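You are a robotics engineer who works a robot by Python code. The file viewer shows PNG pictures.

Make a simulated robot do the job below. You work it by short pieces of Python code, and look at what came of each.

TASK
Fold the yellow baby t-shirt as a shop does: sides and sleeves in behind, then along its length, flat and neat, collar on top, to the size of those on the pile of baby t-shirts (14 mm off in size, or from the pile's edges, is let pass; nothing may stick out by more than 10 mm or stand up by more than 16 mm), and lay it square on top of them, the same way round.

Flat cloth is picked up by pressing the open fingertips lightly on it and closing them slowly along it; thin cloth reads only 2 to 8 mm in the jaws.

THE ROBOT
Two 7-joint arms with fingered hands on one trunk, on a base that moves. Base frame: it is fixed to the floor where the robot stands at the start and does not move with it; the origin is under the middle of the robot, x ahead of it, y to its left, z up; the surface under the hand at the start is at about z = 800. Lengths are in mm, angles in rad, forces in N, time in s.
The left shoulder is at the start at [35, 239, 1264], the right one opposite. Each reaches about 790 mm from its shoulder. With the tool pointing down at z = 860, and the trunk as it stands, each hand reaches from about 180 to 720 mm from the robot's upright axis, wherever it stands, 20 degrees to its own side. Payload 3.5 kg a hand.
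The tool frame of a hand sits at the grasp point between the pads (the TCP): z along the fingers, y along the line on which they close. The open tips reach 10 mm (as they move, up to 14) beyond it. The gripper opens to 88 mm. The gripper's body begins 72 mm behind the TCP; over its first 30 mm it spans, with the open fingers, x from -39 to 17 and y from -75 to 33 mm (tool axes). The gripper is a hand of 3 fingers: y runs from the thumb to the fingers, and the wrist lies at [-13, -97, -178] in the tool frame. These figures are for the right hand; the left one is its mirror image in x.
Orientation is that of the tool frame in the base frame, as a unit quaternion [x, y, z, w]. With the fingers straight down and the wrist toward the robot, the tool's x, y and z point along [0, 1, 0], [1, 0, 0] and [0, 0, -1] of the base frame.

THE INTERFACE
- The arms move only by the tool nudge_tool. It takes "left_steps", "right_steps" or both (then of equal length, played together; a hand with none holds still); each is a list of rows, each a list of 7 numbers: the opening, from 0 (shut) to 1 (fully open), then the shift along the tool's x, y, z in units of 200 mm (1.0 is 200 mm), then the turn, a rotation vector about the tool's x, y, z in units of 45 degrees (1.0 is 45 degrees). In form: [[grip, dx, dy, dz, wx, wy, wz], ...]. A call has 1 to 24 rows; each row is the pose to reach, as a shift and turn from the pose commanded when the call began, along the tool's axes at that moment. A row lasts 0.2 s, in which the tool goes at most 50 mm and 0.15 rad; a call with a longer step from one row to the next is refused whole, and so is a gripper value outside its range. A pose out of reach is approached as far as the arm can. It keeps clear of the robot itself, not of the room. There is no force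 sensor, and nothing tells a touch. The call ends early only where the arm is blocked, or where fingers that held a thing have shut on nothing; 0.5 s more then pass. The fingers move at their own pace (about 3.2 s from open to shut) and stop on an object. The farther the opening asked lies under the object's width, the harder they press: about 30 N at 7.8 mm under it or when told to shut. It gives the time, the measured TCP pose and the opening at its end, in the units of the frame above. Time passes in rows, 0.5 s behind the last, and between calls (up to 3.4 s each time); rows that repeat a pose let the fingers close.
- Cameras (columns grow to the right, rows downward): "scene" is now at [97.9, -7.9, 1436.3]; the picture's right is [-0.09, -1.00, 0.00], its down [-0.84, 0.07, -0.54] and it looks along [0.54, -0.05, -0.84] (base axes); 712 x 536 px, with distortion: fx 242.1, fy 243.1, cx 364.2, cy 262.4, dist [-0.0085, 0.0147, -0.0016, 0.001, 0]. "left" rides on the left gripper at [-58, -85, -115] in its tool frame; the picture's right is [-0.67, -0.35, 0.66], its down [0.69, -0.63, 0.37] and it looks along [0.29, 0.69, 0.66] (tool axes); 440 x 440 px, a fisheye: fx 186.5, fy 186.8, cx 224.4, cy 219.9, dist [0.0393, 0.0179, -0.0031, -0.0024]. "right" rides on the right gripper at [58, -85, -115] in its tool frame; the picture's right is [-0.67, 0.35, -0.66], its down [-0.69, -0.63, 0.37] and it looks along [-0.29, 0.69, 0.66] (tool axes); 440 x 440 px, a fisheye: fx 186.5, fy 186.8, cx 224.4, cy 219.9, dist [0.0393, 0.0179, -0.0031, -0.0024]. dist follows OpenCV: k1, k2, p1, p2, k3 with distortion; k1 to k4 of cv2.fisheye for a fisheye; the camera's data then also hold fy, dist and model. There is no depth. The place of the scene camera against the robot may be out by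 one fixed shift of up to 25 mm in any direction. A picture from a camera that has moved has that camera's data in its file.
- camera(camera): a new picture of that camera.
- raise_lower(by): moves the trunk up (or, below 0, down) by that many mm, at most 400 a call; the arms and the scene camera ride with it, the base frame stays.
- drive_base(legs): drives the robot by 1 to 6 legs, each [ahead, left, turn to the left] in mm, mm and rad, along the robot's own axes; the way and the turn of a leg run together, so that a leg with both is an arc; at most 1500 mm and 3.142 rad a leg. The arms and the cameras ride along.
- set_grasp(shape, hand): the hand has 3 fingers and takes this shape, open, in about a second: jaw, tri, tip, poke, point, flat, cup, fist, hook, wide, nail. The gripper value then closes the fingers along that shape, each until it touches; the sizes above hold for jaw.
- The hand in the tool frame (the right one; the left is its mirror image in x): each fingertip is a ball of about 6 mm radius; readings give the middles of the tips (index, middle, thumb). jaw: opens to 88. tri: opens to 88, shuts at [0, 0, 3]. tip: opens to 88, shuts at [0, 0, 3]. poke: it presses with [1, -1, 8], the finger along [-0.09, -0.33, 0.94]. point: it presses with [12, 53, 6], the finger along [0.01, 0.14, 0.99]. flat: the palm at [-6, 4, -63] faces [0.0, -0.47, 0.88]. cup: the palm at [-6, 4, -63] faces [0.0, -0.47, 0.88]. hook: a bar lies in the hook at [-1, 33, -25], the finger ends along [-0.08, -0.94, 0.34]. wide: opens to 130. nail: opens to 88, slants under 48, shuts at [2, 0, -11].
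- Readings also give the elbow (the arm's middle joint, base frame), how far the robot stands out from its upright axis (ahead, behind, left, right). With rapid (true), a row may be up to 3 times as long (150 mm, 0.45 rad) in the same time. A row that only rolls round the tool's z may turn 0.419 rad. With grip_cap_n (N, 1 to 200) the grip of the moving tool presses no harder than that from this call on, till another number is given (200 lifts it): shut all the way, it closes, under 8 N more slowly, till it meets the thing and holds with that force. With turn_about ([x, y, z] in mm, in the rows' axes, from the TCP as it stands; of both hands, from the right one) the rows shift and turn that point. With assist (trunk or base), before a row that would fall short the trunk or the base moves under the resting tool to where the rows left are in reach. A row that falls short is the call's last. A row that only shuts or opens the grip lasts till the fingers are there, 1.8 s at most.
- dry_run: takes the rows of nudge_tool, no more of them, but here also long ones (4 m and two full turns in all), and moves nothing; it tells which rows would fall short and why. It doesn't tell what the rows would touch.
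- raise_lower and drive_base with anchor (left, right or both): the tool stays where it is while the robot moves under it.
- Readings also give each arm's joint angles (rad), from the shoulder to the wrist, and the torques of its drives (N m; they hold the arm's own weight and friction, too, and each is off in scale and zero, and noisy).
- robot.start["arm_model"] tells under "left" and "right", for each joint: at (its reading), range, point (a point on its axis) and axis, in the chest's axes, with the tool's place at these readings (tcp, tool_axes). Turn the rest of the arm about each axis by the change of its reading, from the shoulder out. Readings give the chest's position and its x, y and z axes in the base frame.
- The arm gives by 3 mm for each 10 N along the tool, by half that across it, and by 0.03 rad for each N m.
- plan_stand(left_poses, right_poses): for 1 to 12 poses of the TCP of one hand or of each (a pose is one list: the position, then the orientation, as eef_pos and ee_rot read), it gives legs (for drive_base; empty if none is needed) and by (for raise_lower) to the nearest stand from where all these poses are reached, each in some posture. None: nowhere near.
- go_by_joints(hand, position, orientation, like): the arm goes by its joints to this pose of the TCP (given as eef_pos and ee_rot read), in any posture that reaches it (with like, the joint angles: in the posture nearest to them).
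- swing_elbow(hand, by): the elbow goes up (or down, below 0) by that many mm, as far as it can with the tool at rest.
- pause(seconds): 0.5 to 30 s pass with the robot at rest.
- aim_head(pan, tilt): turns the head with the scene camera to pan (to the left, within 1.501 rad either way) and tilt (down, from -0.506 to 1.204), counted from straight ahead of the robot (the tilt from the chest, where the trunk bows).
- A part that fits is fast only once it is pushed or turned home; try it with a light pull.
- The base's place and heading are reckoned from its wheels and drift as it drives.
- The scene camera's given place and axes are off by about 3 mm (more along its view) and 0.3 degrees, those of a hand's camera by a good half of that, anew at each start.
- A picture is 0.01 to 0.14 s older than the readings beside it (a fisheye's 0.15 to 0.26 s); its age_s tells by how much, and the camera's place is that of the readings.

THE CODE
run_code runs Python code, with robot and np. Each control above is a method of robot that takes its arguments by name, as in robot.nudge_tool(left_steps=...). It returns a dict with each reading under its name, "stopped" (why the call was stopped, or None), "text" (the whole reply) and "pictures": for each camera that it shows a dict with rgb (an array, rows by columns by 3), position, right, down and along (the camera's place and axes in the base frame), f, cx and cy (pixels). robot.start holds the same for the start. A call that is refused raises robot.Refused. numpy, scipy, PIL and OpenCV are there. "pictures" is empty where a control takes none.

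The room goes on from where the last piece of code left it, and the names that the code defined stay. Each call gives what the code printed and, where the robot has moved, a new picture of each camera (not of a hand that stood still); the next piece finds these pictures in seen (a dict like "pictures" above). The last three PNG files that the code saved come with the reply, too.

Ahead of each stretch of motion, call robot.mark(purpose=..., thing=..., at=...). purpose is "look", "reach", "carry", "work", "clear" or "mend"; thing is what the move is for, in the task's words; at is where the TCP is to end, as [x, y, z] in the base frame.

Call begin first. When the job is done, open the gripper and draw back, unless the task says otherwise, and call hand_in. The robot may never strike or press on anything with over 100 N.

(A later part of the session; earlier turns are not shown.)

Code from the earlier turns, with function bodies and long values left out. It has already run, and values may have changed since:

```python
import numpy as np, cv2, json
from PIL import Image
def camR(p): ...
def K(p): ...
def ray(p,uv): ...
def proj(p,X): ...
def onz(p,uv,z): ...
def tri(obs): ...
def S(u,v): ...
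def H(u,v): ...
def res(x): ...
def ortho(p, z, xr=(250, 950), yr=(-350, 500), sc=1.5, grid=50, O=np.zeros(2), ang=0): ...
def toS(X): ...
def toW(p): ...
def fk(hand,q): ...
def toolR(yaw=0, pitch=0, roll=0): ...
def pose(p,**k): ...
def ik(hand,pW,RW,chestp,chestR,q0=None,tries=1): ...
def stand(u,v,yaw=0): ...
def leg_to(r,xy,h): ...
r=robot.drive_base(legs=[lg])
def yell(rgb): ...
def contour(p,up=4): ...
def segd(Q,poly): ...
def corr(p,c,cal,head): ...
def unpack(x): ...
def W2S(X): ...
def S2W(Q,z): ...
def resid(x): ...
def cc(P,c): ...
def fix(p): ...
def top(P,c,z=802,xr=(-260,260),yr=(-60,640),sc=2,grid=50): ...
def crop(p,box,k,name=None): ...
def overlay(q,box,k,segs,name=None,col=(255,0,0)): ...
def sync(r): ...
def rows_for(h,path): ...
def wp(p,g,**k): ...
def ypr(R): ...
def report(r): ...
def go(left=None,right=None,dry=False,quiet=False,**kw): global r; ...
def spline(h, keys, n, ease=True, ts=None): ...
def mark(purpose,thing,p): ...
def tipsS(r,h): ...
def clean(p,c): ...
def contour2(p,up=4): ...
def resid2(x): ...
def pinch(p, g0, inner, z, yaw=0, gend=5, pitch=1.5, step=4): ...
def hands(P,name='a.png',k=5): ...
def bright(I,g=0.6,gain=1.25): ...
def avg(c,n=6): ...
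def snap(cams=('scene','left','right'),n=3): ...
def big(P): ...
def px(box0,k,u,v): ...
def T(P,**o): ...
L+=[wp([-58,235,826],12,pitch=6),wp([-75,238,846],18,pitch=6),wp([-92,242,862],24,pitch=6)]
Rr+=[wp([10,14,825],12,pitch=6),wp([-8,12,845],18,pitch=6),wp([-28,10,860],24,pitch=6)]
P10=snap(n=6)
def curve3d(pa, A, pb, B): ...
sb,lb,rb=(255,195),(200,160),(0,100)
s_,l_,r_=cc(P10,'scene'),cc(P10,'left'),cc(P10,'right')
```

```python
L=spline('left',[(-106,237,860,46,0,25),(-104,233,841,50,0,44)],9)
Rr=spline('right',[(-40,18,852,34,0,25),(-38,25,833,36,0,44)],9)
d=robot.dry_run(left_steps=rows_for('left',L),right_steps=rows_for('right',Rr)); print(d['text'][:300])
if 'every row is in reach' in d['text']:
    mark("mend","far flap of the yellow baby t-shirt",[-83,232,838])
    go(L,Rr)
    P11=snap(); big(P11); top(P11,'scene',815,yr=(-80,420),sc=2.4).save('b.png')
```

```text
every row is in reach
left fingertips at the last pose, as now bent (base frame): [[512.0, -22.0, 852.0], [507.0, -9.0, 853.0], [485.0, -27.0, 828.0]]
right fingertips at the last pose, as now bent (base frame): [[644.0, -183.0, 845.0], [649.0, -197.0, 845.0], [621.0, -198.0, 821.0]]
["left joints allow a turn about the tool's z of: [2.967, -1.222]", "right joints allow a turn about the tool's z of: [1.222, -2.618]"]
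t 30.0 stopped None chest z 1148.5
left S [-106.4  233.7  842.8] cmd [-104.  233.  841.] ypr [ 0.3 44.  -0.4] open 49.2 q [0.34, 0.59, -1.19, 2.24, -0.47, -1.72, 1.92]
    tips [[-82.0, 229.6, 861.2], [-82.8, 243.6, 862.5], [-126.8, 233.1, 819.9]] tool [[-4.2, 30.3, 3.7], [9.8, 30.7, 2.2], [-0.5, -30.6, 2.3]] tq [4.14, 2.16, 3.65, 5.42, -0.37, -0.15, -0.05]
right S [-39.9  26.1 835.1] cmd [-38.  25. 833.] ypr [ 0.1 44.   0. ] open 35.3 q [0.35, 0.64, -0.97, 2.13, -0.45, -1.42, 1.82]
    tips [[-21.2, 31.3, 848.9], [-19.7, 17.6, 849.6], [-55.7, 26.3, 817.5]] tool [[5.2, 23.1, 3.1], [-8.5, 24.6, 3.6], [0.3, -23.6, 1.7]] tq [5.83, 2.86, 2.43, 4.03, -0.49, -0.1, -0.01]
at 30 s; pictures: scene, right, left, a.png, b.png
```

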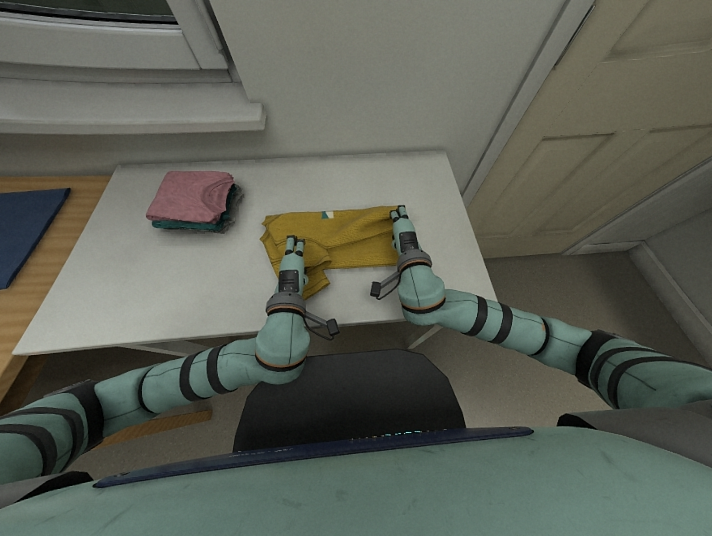

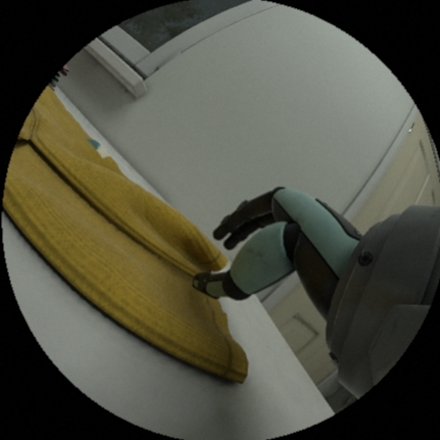

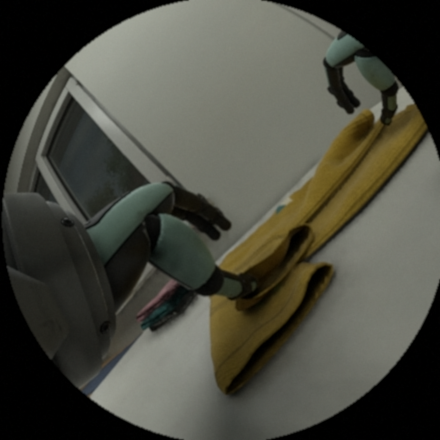

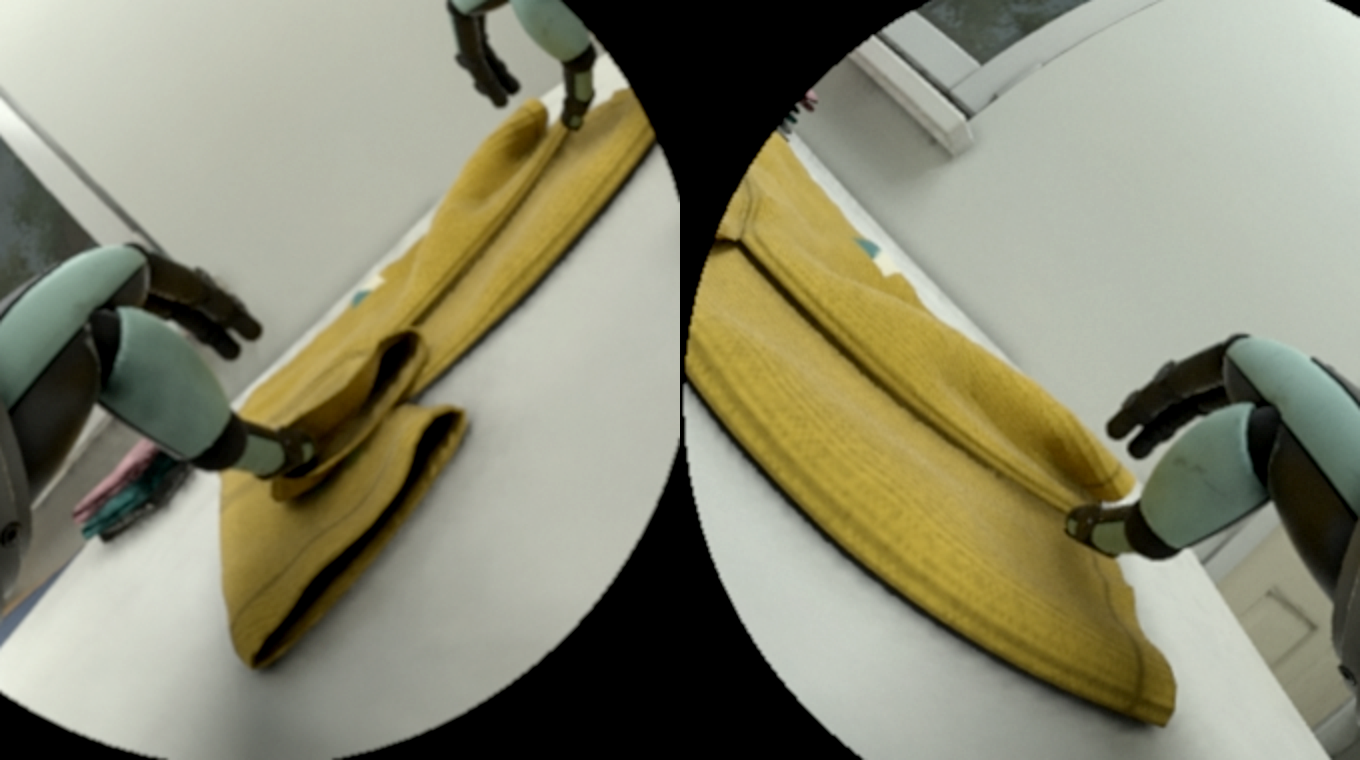

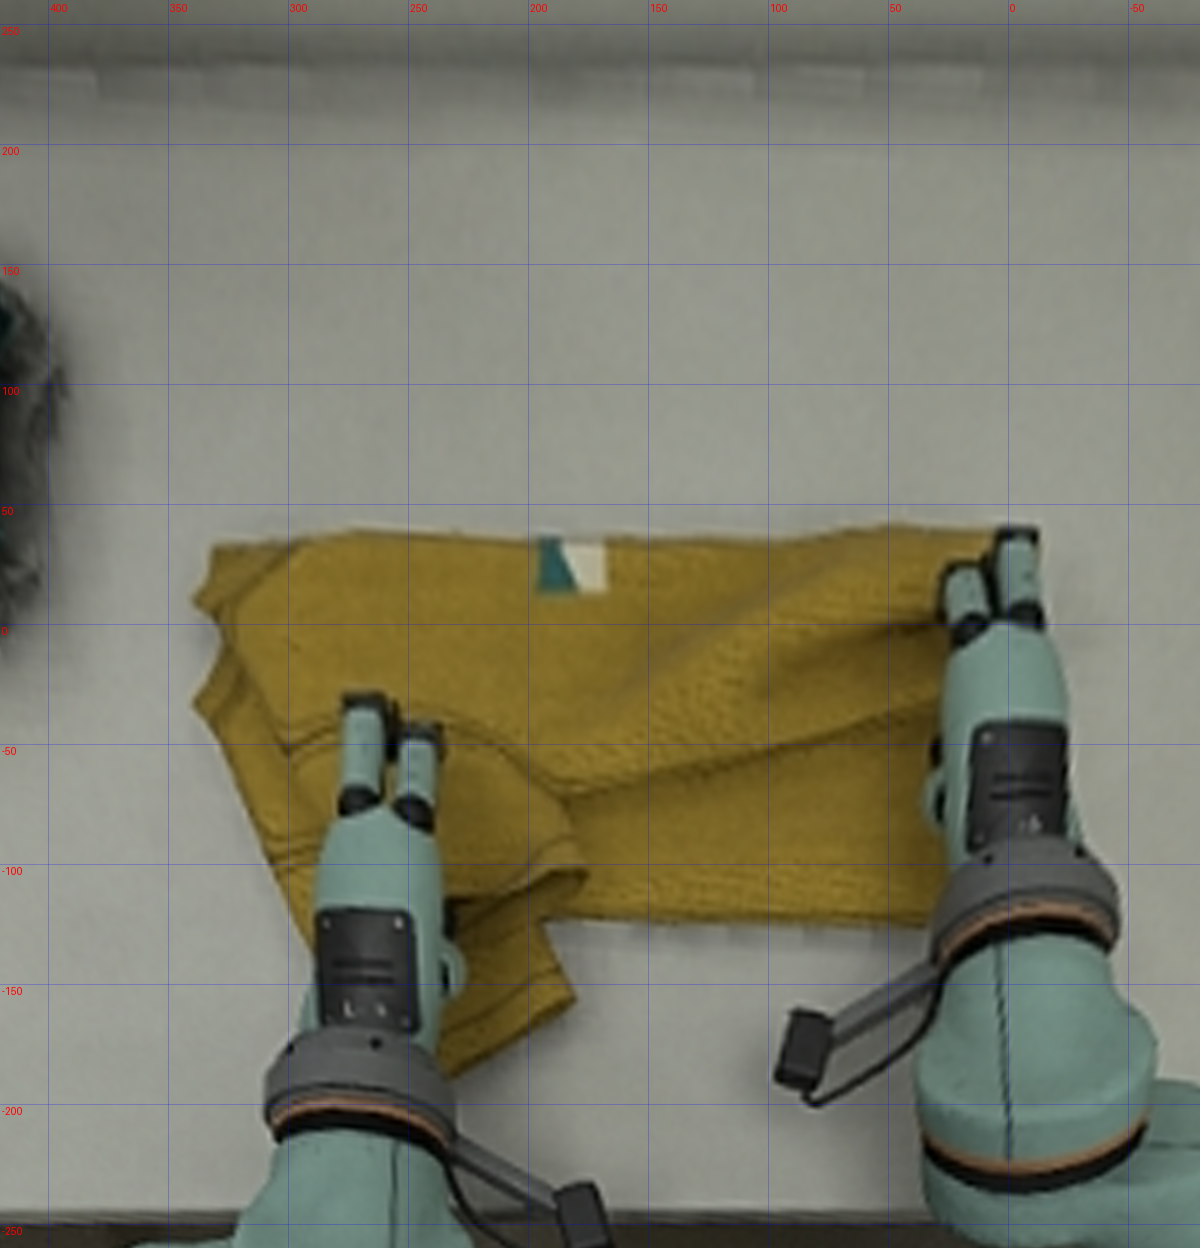

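```python
P11=snap(n=6)
bright(crop(P11['left'],(200,210,340,330),9),.7,1.7).save('a.png')
a=bright(crop(P11['left'],(330,60,430,170),7),.8,1.7); b=bright(crop(P11['right'],(150,215,250,325),7),.8,1.7)
Image.fromarray(np.hstack([a,b])).save('b.png')
l_,r_=cc(P11,'left'),cc(P11,'right')
print('patch',T(P11,left=np.array([100+362/2,60+305/2]),right=np.array([(853-680)/2,20+240/2])))
print('flap edge by two right views\n',curve3d(r_,[np.array([(u-680)/2,20+v/2]) for u,v in [(740,240),(800,300),(870,370),(950,440),(1020,487),(1060,510)]],cc(P10,'right'),[px(rb,5,*p) for p in [(175,258),(300,400),(450,545),(600,665),(800,790),(942,862)]]))
```

```text
patch (array([ -0.6, 190.2, 818.7]), [array([-0.4, -0.4]), array([-0.5,  0.6])])
flap edge by two right views
 [[-42.6 213.6 791.8   0. ]
 [-43.2 168.1 796.4   0.1]
 [-41.  126.2 797.4   0. ]
 [-36.4  83.8 797.7   0.1]
 [-30.   47.1 799.8   0.2]
 [-26.6  25.5 802.2   0.1]]
at 30 s; pictures: a.png, b.png
```

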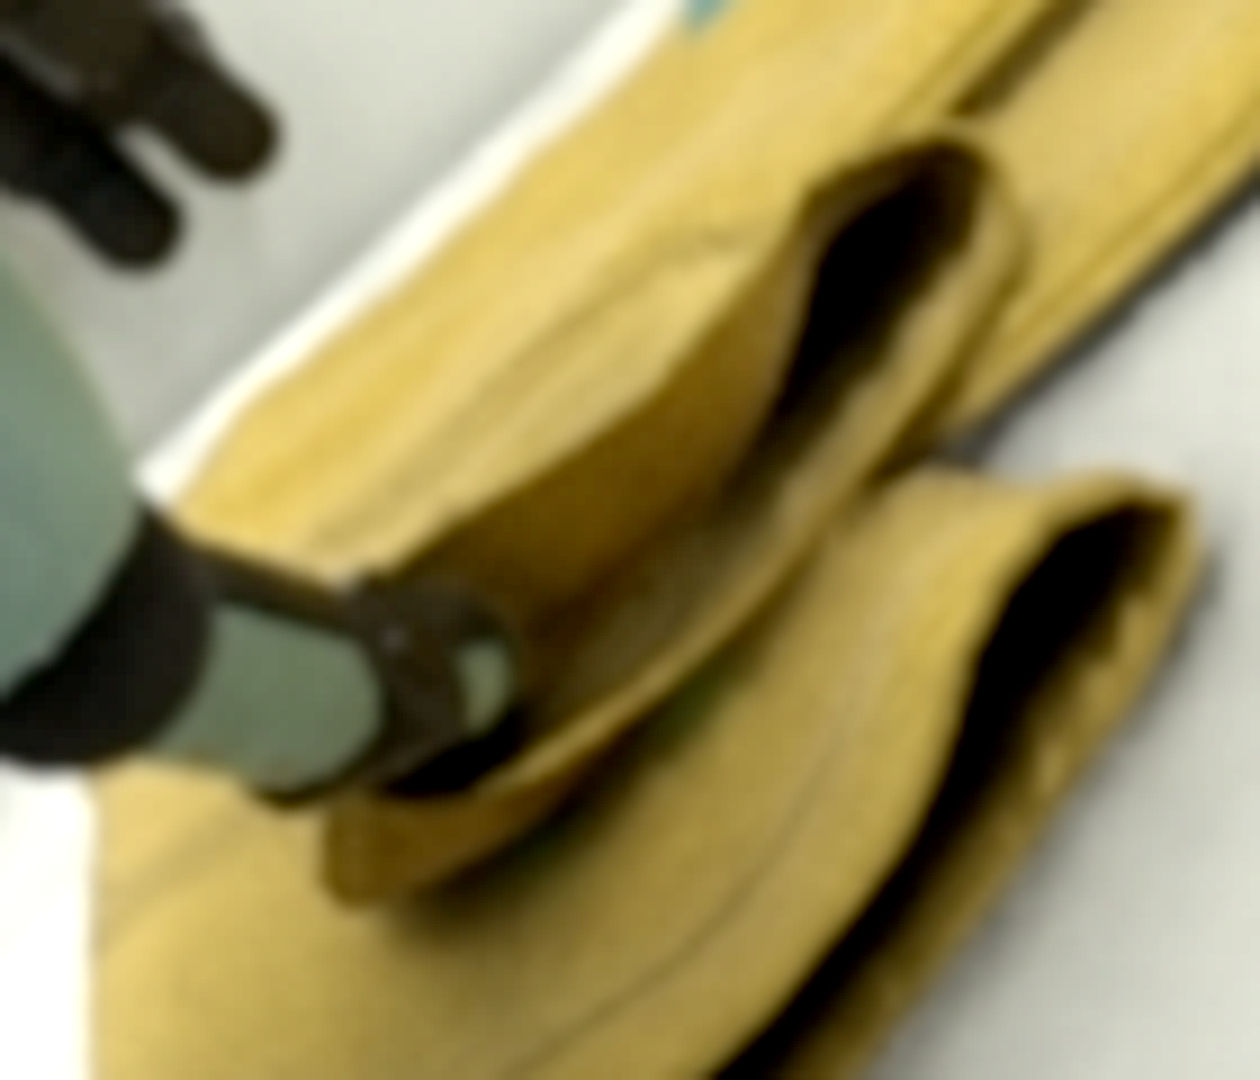

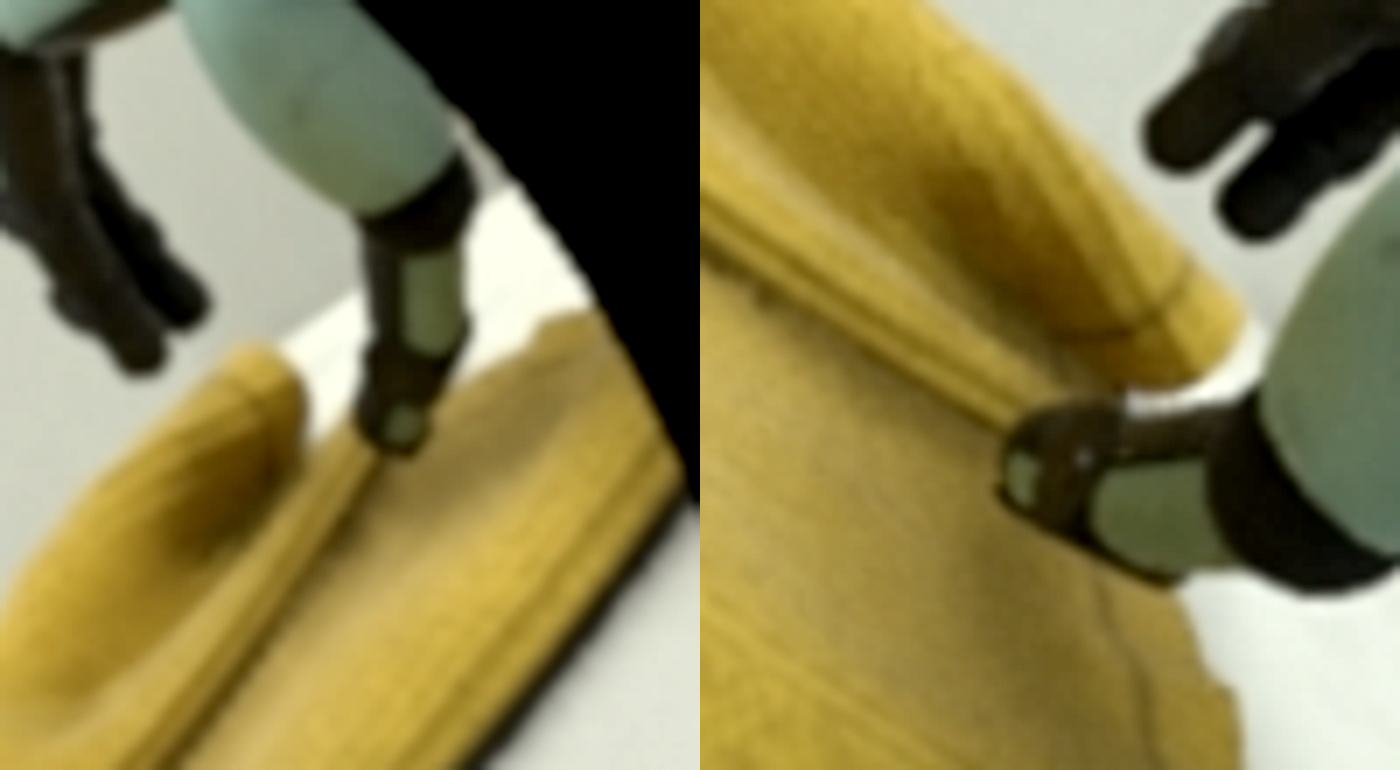

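```python
def at_thumb(t,g,yaw=0,pitch=0):
    # TCP (as commanded) that puts the thumb's tip at t
    R=toolR(yaw=yaw,pitch=pitch); return (toW(t)-R@np.array([0,-(g/2+6),2.]),R,g)
mark("mend","far sleeve of the yellow baby t-shirt",[-10,236,870])
L=[at_thumb([-117,233,818],46,pitch=44)]+[at_thumb([-111,233,818],g,pitch=44) for g in (41,36,31,26,21,16,11)]+[at_thumb([-111,233,819],0,pitch=44)]*4
go(L,quiet=False)
if r['stopped'] is None:
    go(spline('left',[(-75,235,856,0,0,44),(-35,237,876,0,0,44),(0,238,876,0,0,44)],9))
P12=snap(); big(P12); top(P12,'scene',812,yr=(-80,420),sc=2.4).save('b.png')
```

```text
["left joints allow a turn about the tool's z of: [2.967, -1.222]"]
t 32.9 stopped None chest z 1148.4
left S [-109.9  233.8  826.3] cmd [-108.1  233.   824.6] ypr [ 0.3 44.  -0.4] open 0.0 q [0.34, 0.6, -1.22, 2.19, -0.51, -1.7, 1.96]
    tips [[-105.3, 231.0, 825.4], [-106.1, 243.7, 824.8], [-111.5, 236.0, 818.8]] tool [[-2.8, 2.7, 3.9], [9.9, 1.7, 3.7], [2.2, -6.3, 4.3]] tq [4.15, 1.74, 3.71, 5.41, -0.44, -0.11, -0.03]
right S [-39.9  25.9 835.2] cmd [-38.  25. 833.] ypr [ 0.1 44.   0. ] open 35.3 q [0.35, 0.64, -0.97, 2.13, -0.45, -1.42, 1.82]
    tips [[-21.1, 31.2, 849.0], [-19.7, 17.5, 849.7], [-55.7, 26.2, 817.6]] tool [[5.2, 23.1, 3.1], [-8.5, 24.6, 3.6], [0.3, -23.6, 1.7]] tq [5.62, 2.71, 2.18, 3.69, -0.53, -0.15, 0.03]
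["left joints allow a turn about the tool's z of: [2.443, -1.047]"]
t 35.2 stopped None chest z 1149.2
left S [ -1.6 238.8 877.8] cmd [ -0. 238. 876.] ypr [ 0.2 44.1 -0.3] open 0.0 q [0.56, 0.61, -1.01, 2.11, -0.22, -1.59, 1.83]
    tips [[-0.9, 231.9, 877.1], [2.2, 248.7, 876.3], [2.3, 239.4, 881.1]] tool [[-6.9, 0.0, 1.0], [9.9, 1.7, 3.7], [0.6, 5.1, 0.3]] tq [7.12, 3.1, 5.27, 5.22, -0.44, -0.13, 0.0]
right S [-39.8  26.  835.2] cmd [-38.  25. 833.] ypr [ 0.1 44.   0. ] open 35.3 q [0.35, 0.64, -0.98, 2.12, -0.45, -1.42, 1.82]
    tips [[-21.1, 31.3, 849.0], [-19.6, 17.6, 849.7], [-55.6, 26.3, 817.6]] tool [[5.2, 23.1, 3.1], [-8.5, 24.6, 3.6], [0.3, -23.6, 1.7]] tq [5.49, 2.68, 2.22, 4.05, -0.53, -0.15, 0.02]
at 35 s; pictures: scene, left, a.png, b.png
```

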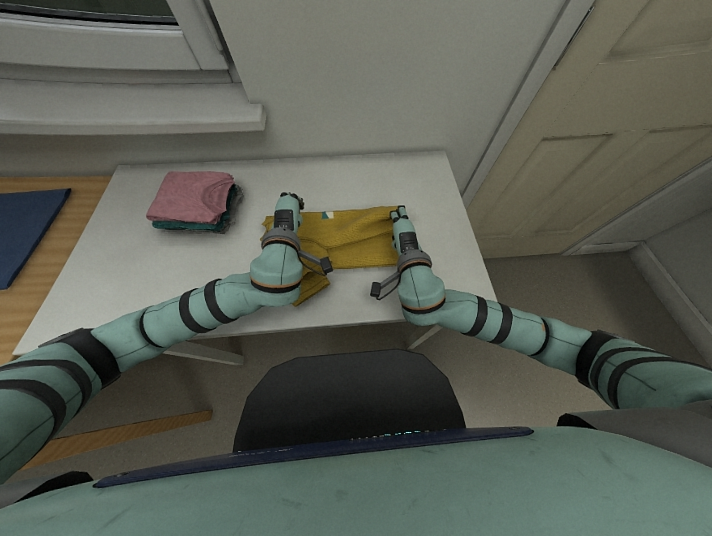

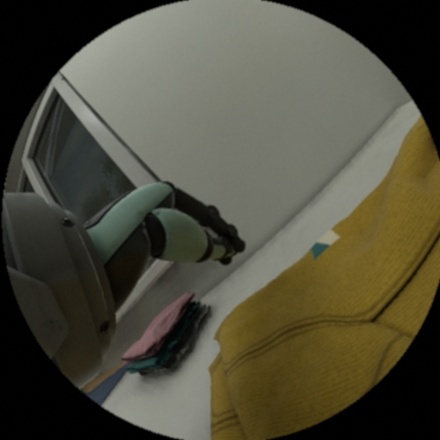

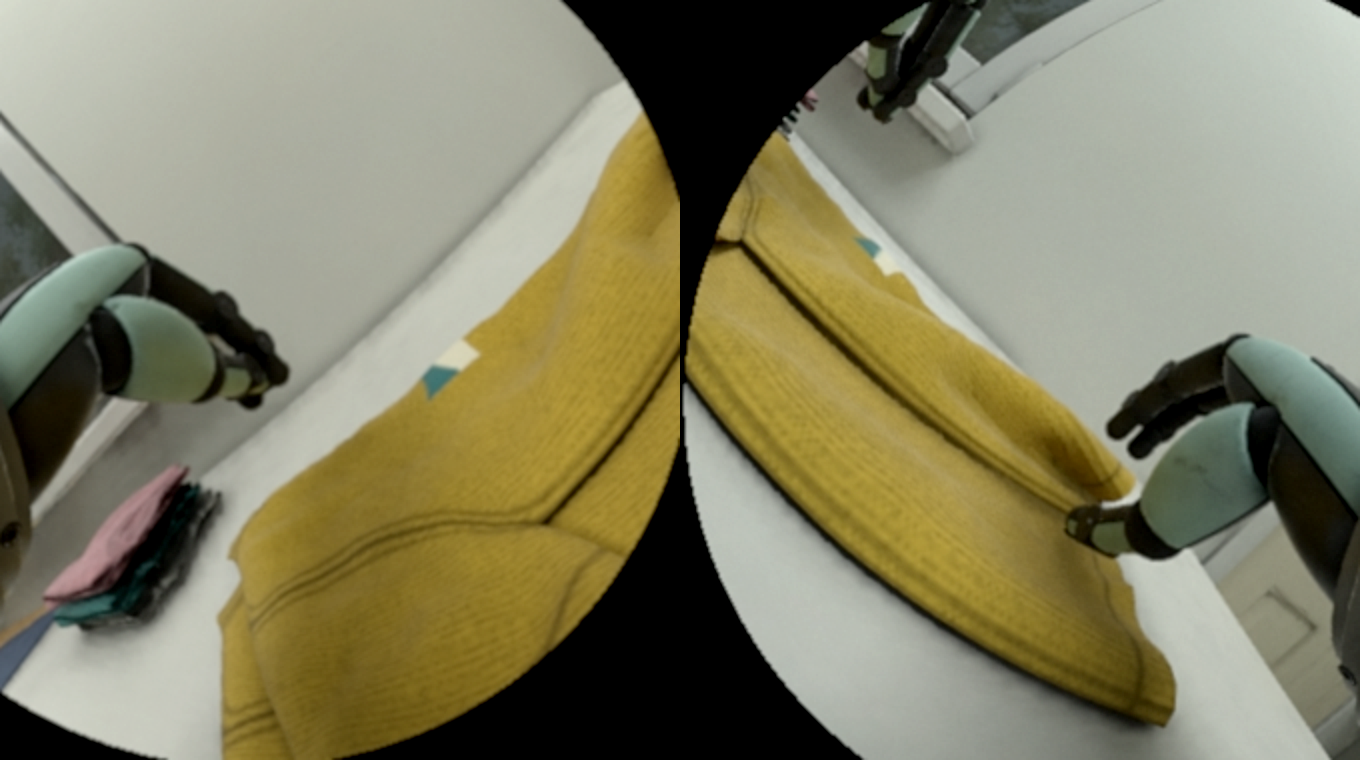

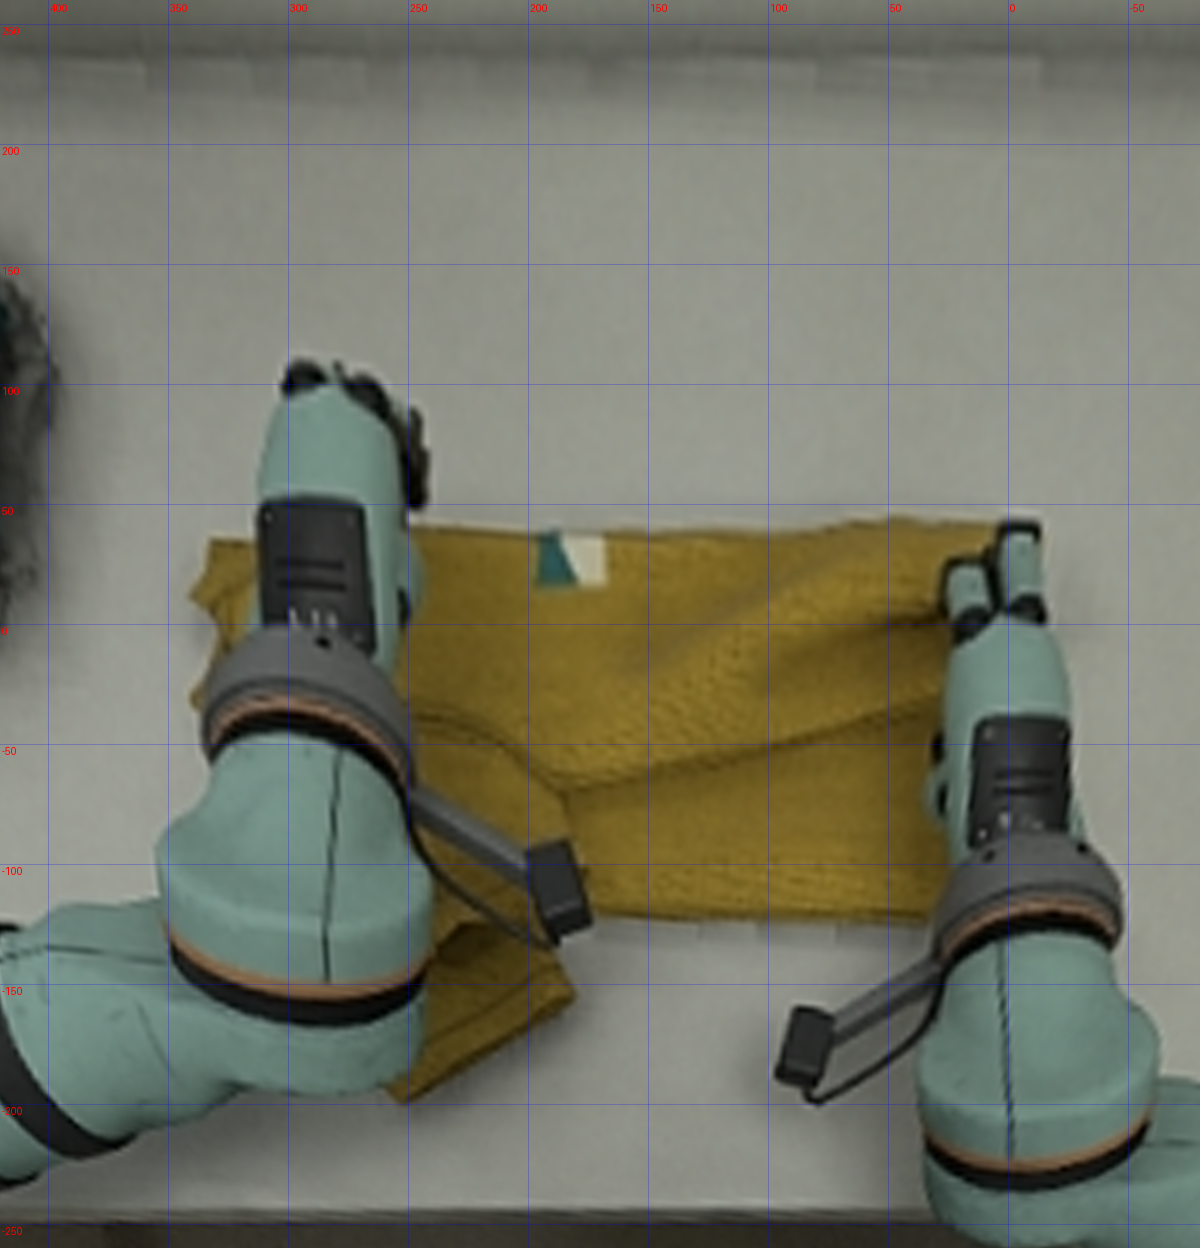

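```python
L=spline('left',[(-80,235,872,30,0,44),(-146,230,856,34,0,45),(-152,229,842,34,0,46)],11)
d=robot.dry_run(left_steps=rows_for('left',L)); print(d['text'][:400])
if 'every row is in reach' in d['text']:
    mark("mend","far sleeve of the yellow baby t-shirt",[-120,230,826])
    go(L)
    P13=snap(); big(P13); top(P13,'scene',812,yr=(-80,420),sc=2.4).save('b.png')
    bright(crop(P13['left'],(170,170,350,330),7),.7,1.7).save('c.png')
```

```text
every row is in reach
left fingertips at the last pose, as now bent (base frame): [[457.0, -50.0, 843.0], [452.0, -33.0, 841.0], [455.0, -42.0, 845.0]]
["left joints allow a turn about the tool's z of: [3.142, -1.047]"]
t 40.2 stopped None chest z 1148.6
left S [-154.2  229.6  843.9] cmd [-152.  229.  842.] ypr [ 0.1 46.  -0.2] open 31.7 q [0.26, 0.58, -1.3, 2.28, -0.62, -1.79, 1.96]
    tips [[-135.7, 224.4, 858.4], [-136.8, 238.6, 856.8], [-168.5, 229.7, 825.0]] tool [[-5.2, 23.3, 3.3], [9.0, 21.4, 3.6], [0.1, -23.5, 2.9]] tq [2.38, 2.34, 3.18, 6.04, -0.39, -0.09, -0.03]
right S [-39.9  25.9 835.3] cmd [-38.  25. 833.] ypr [ 0.1 44.   0. ] open 35.3 q [0.35, 0.64, -0.97, 2.12, -0.45, -1.42, 1.82]
    tips [[-21.1, 31.2, 849.1], [-19.7, 17.5, 849.8], [-55.7, 26.2, 817.7]] tool [[5.2, 23.1, 3.1], [-8.5, 24.6, 3.6], [0.3, -23.6, 1.7]] tq [5.71, 2.66, 2.18, 3.9, -0.59, -0.15, 0.05]
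at 40 s; pictures: scene, left, a.png, b.png, c.png
```

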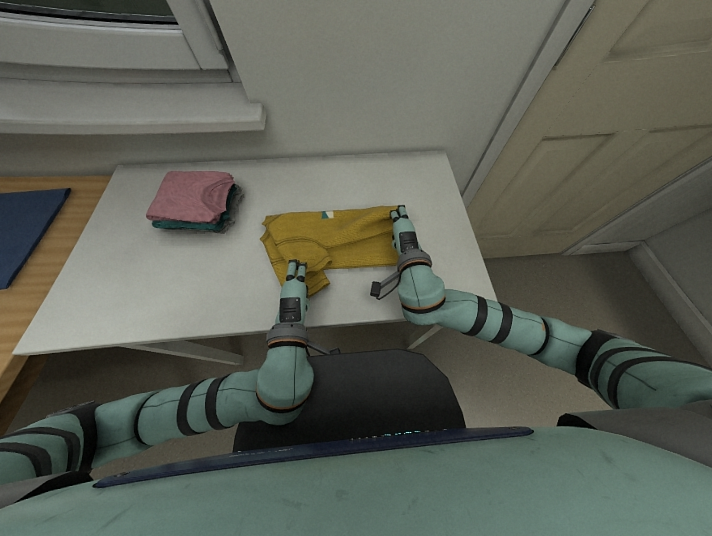

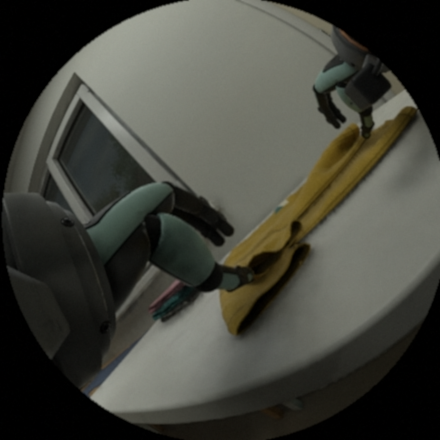

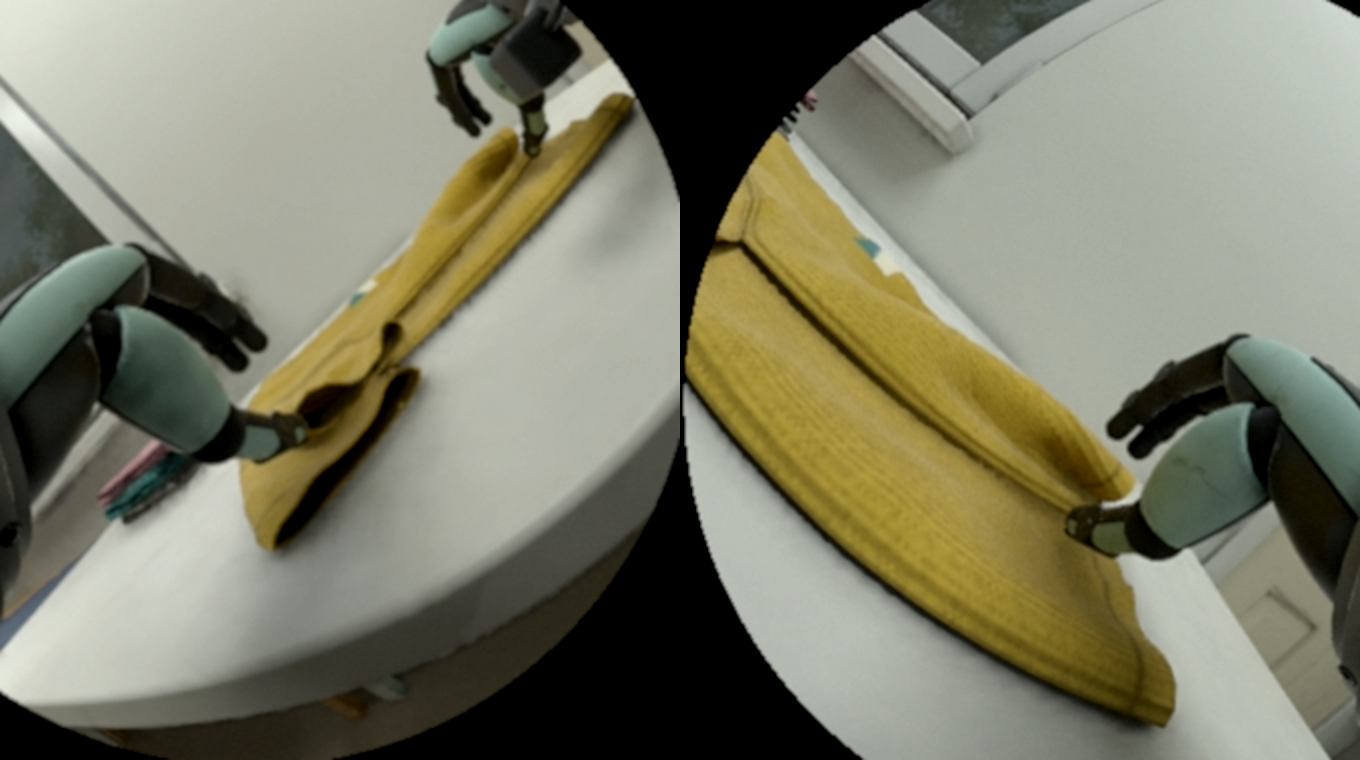

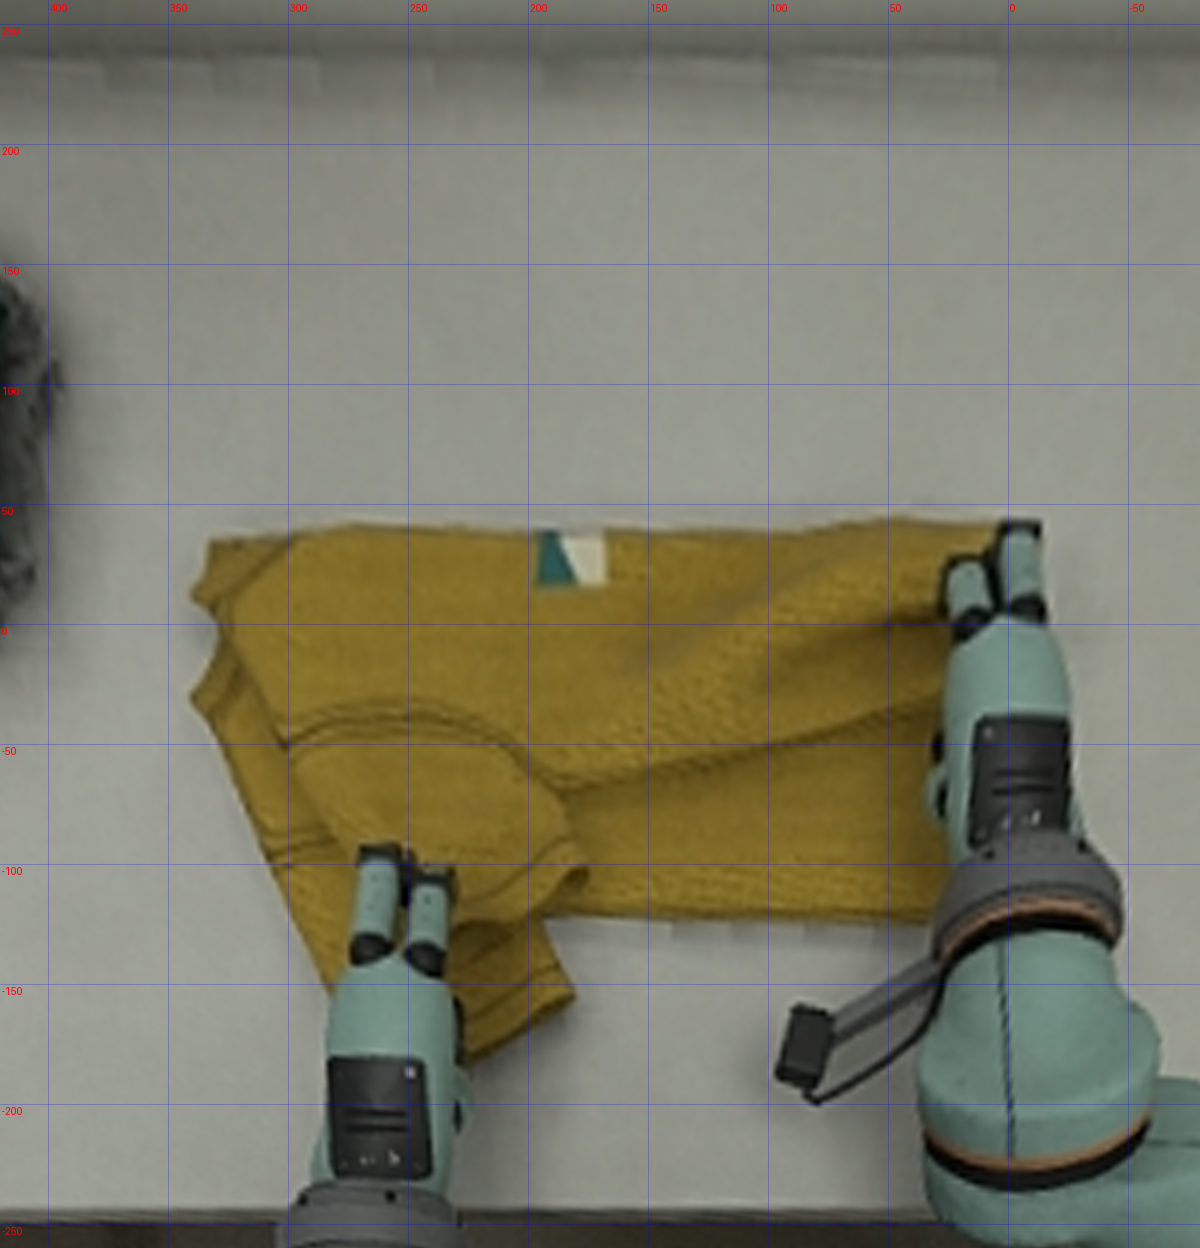

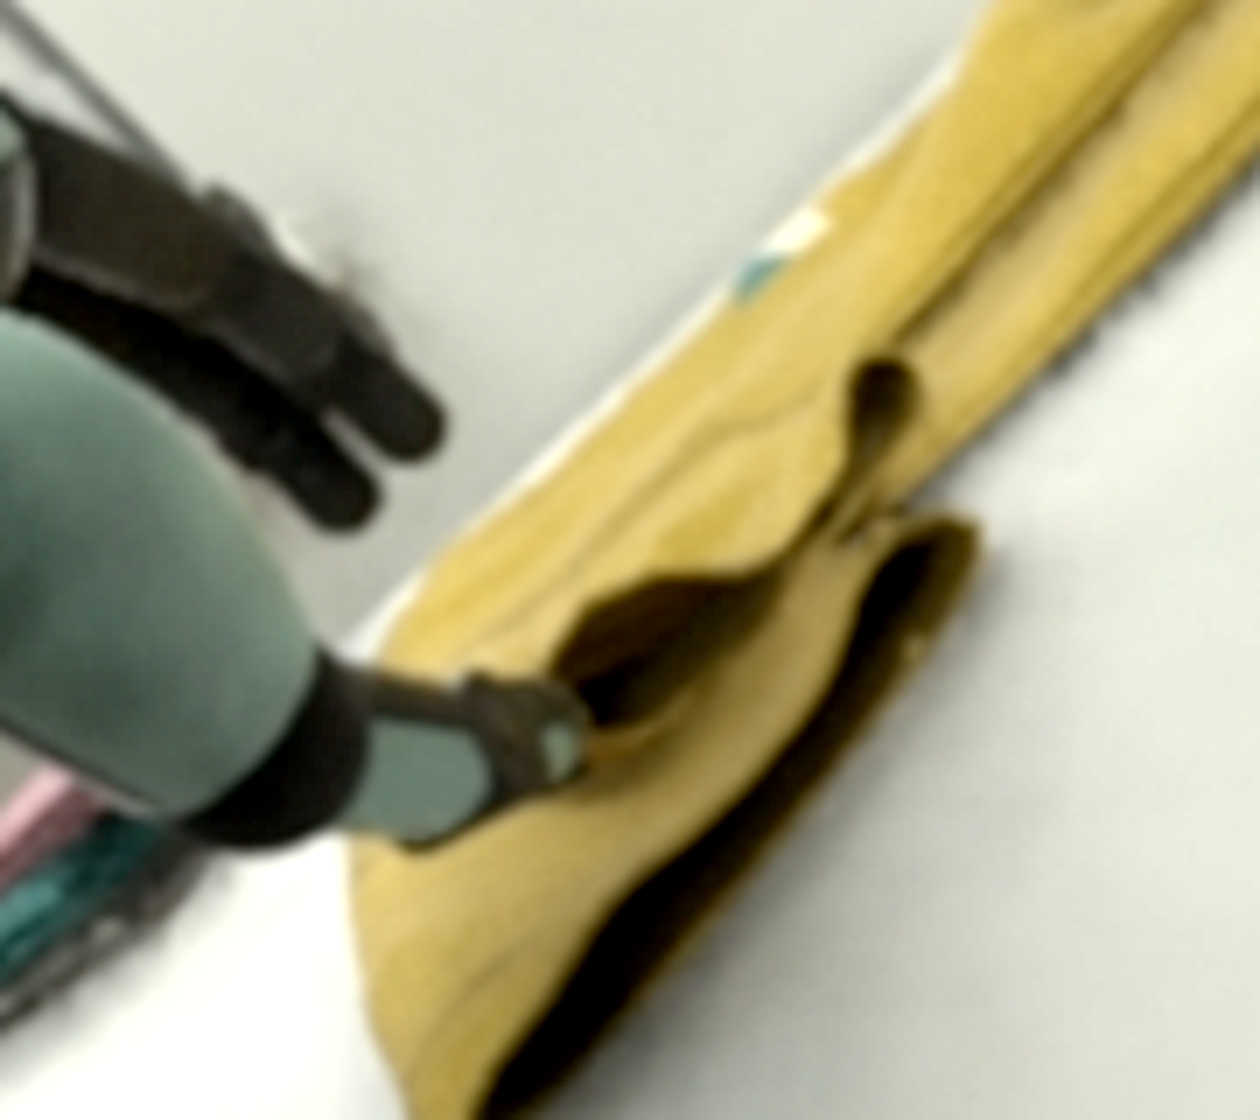

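```python
P13=snap(n=6); s_,l_=cc(P13,'scene'),cc(P13,'left')
lb=(170,170)
def on_u(p,uv,ufun):
    d=ray(p,uv)[0]; ts=np.linspace(20,400,2000); X=np.array([toS(p['position']+t*d) for t in ts]); return X[np.argmin(np.abs(X[:,0]-ufun(X)))]
lipu=lambda X: -103-(X[:,1]-178)*0.50-(X[:,2]-812)*0.46
for nm,p in [('corner',(885,385)),('up',(845,470)),('up',(770,565)),('up',(660,575)),('up',(600,600)),('up',(555,665)),('low',(690,700)),('low',(620,745))]:
    print(nm,on_u(l_,px(lb,7,*p),lipu))
print(toS(l_['position']),toS(s_['position']))
bright(crop(P13['scene'],(265,235,345,305),14),.9,1.6).save('a.png')
```

```text
corner [-103.7  180.7  810.6]
up [-108.1  193.4  806.4]
up [-116.   209.8  805.5]
up [-126.5  219.7  817.9]
up [-132.   226.6  822.1]
up [-136.   236.2  820.3]
low [-123.7  230.3  800.2]
low [-130.4  240.1  803.9]
[-297.2  173.7  859.4] [-355.   130.7 1293.9]
at 40 s; pictures: a.png
```

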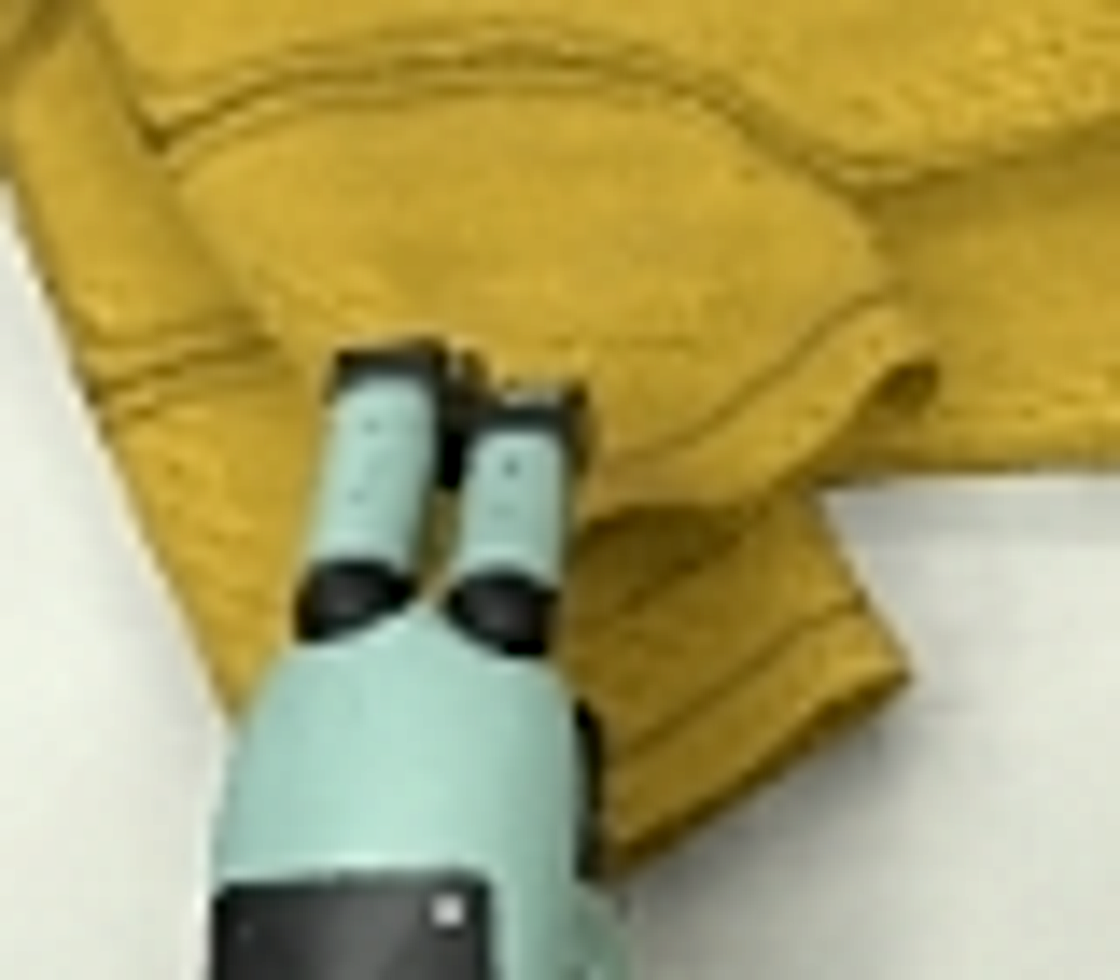

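```python
OFF=np.array([2,-0.6,-2.])
L=[at_thumb(np.array(t)+OFF,g,pitch=46) for t,g in [((-160,229,819),31),((-150,229,814),28),((-141,229,812.5),24),((-133,229.5,812),24),((-125,230.5,812),24),((-118,231.5,812),24),((-112,232.5,812.5),24)]]
go(L)
P14=snap(); top(P14,'scene',812,yr=(-80,420),sc=2.4).save('b.png')
bright(crop(P14['left'],(170,170,350,330),7),.7,1.7).save('c.png')
```

```text
["left joints allow a turn about the tool's z of: [2.967, -1.222]"]
t 42.0 stopped None chest z 1148.7
left S [-101.   232.8  826.9] cmd [-98.9 231.9 824.8] ypr [ 0.1 46.  -0.2] open 21.4 q [0.35, 0.59, -1.22, 2.16, -0.54, -1.69, 1.99]
    tips [[-86.4, 227.9, 837.9], [-86.7, 242.1, 836.8], [-111.3, 232.3, 811.9]] tool [[-4.9, 18.1, 2.9], [9.3, 17.1, 3.4], [-0.4, -17.9, 3.0]] tq [4.08, 2.43, 3.87, 5.65, -0.45, -0.23, -0.02]
right S [-39.8  26.  835.2] cmd [-38.  25. 833.] ypr [ 0.1 44.   0. ] open 35.3 q [0.35, 0.64, -0.97, 2.12, -0.45, -1.42, 1.82]
    tips [[-21.1, 31.3, 849.0], [-19.6, 17.6, 849.7], [-55.6, 26.3, 817.6]] tool [[5.2, 23.1, 3.1], [-8.5, 24.6, 3.6], [0.3, -23.6, 1.7]] tq [5.52, 2.5, 2.26, 3.96, -0.53, -0.18, -0.01]
at 42 s; pictures: scene, left, b.png, c.png
```

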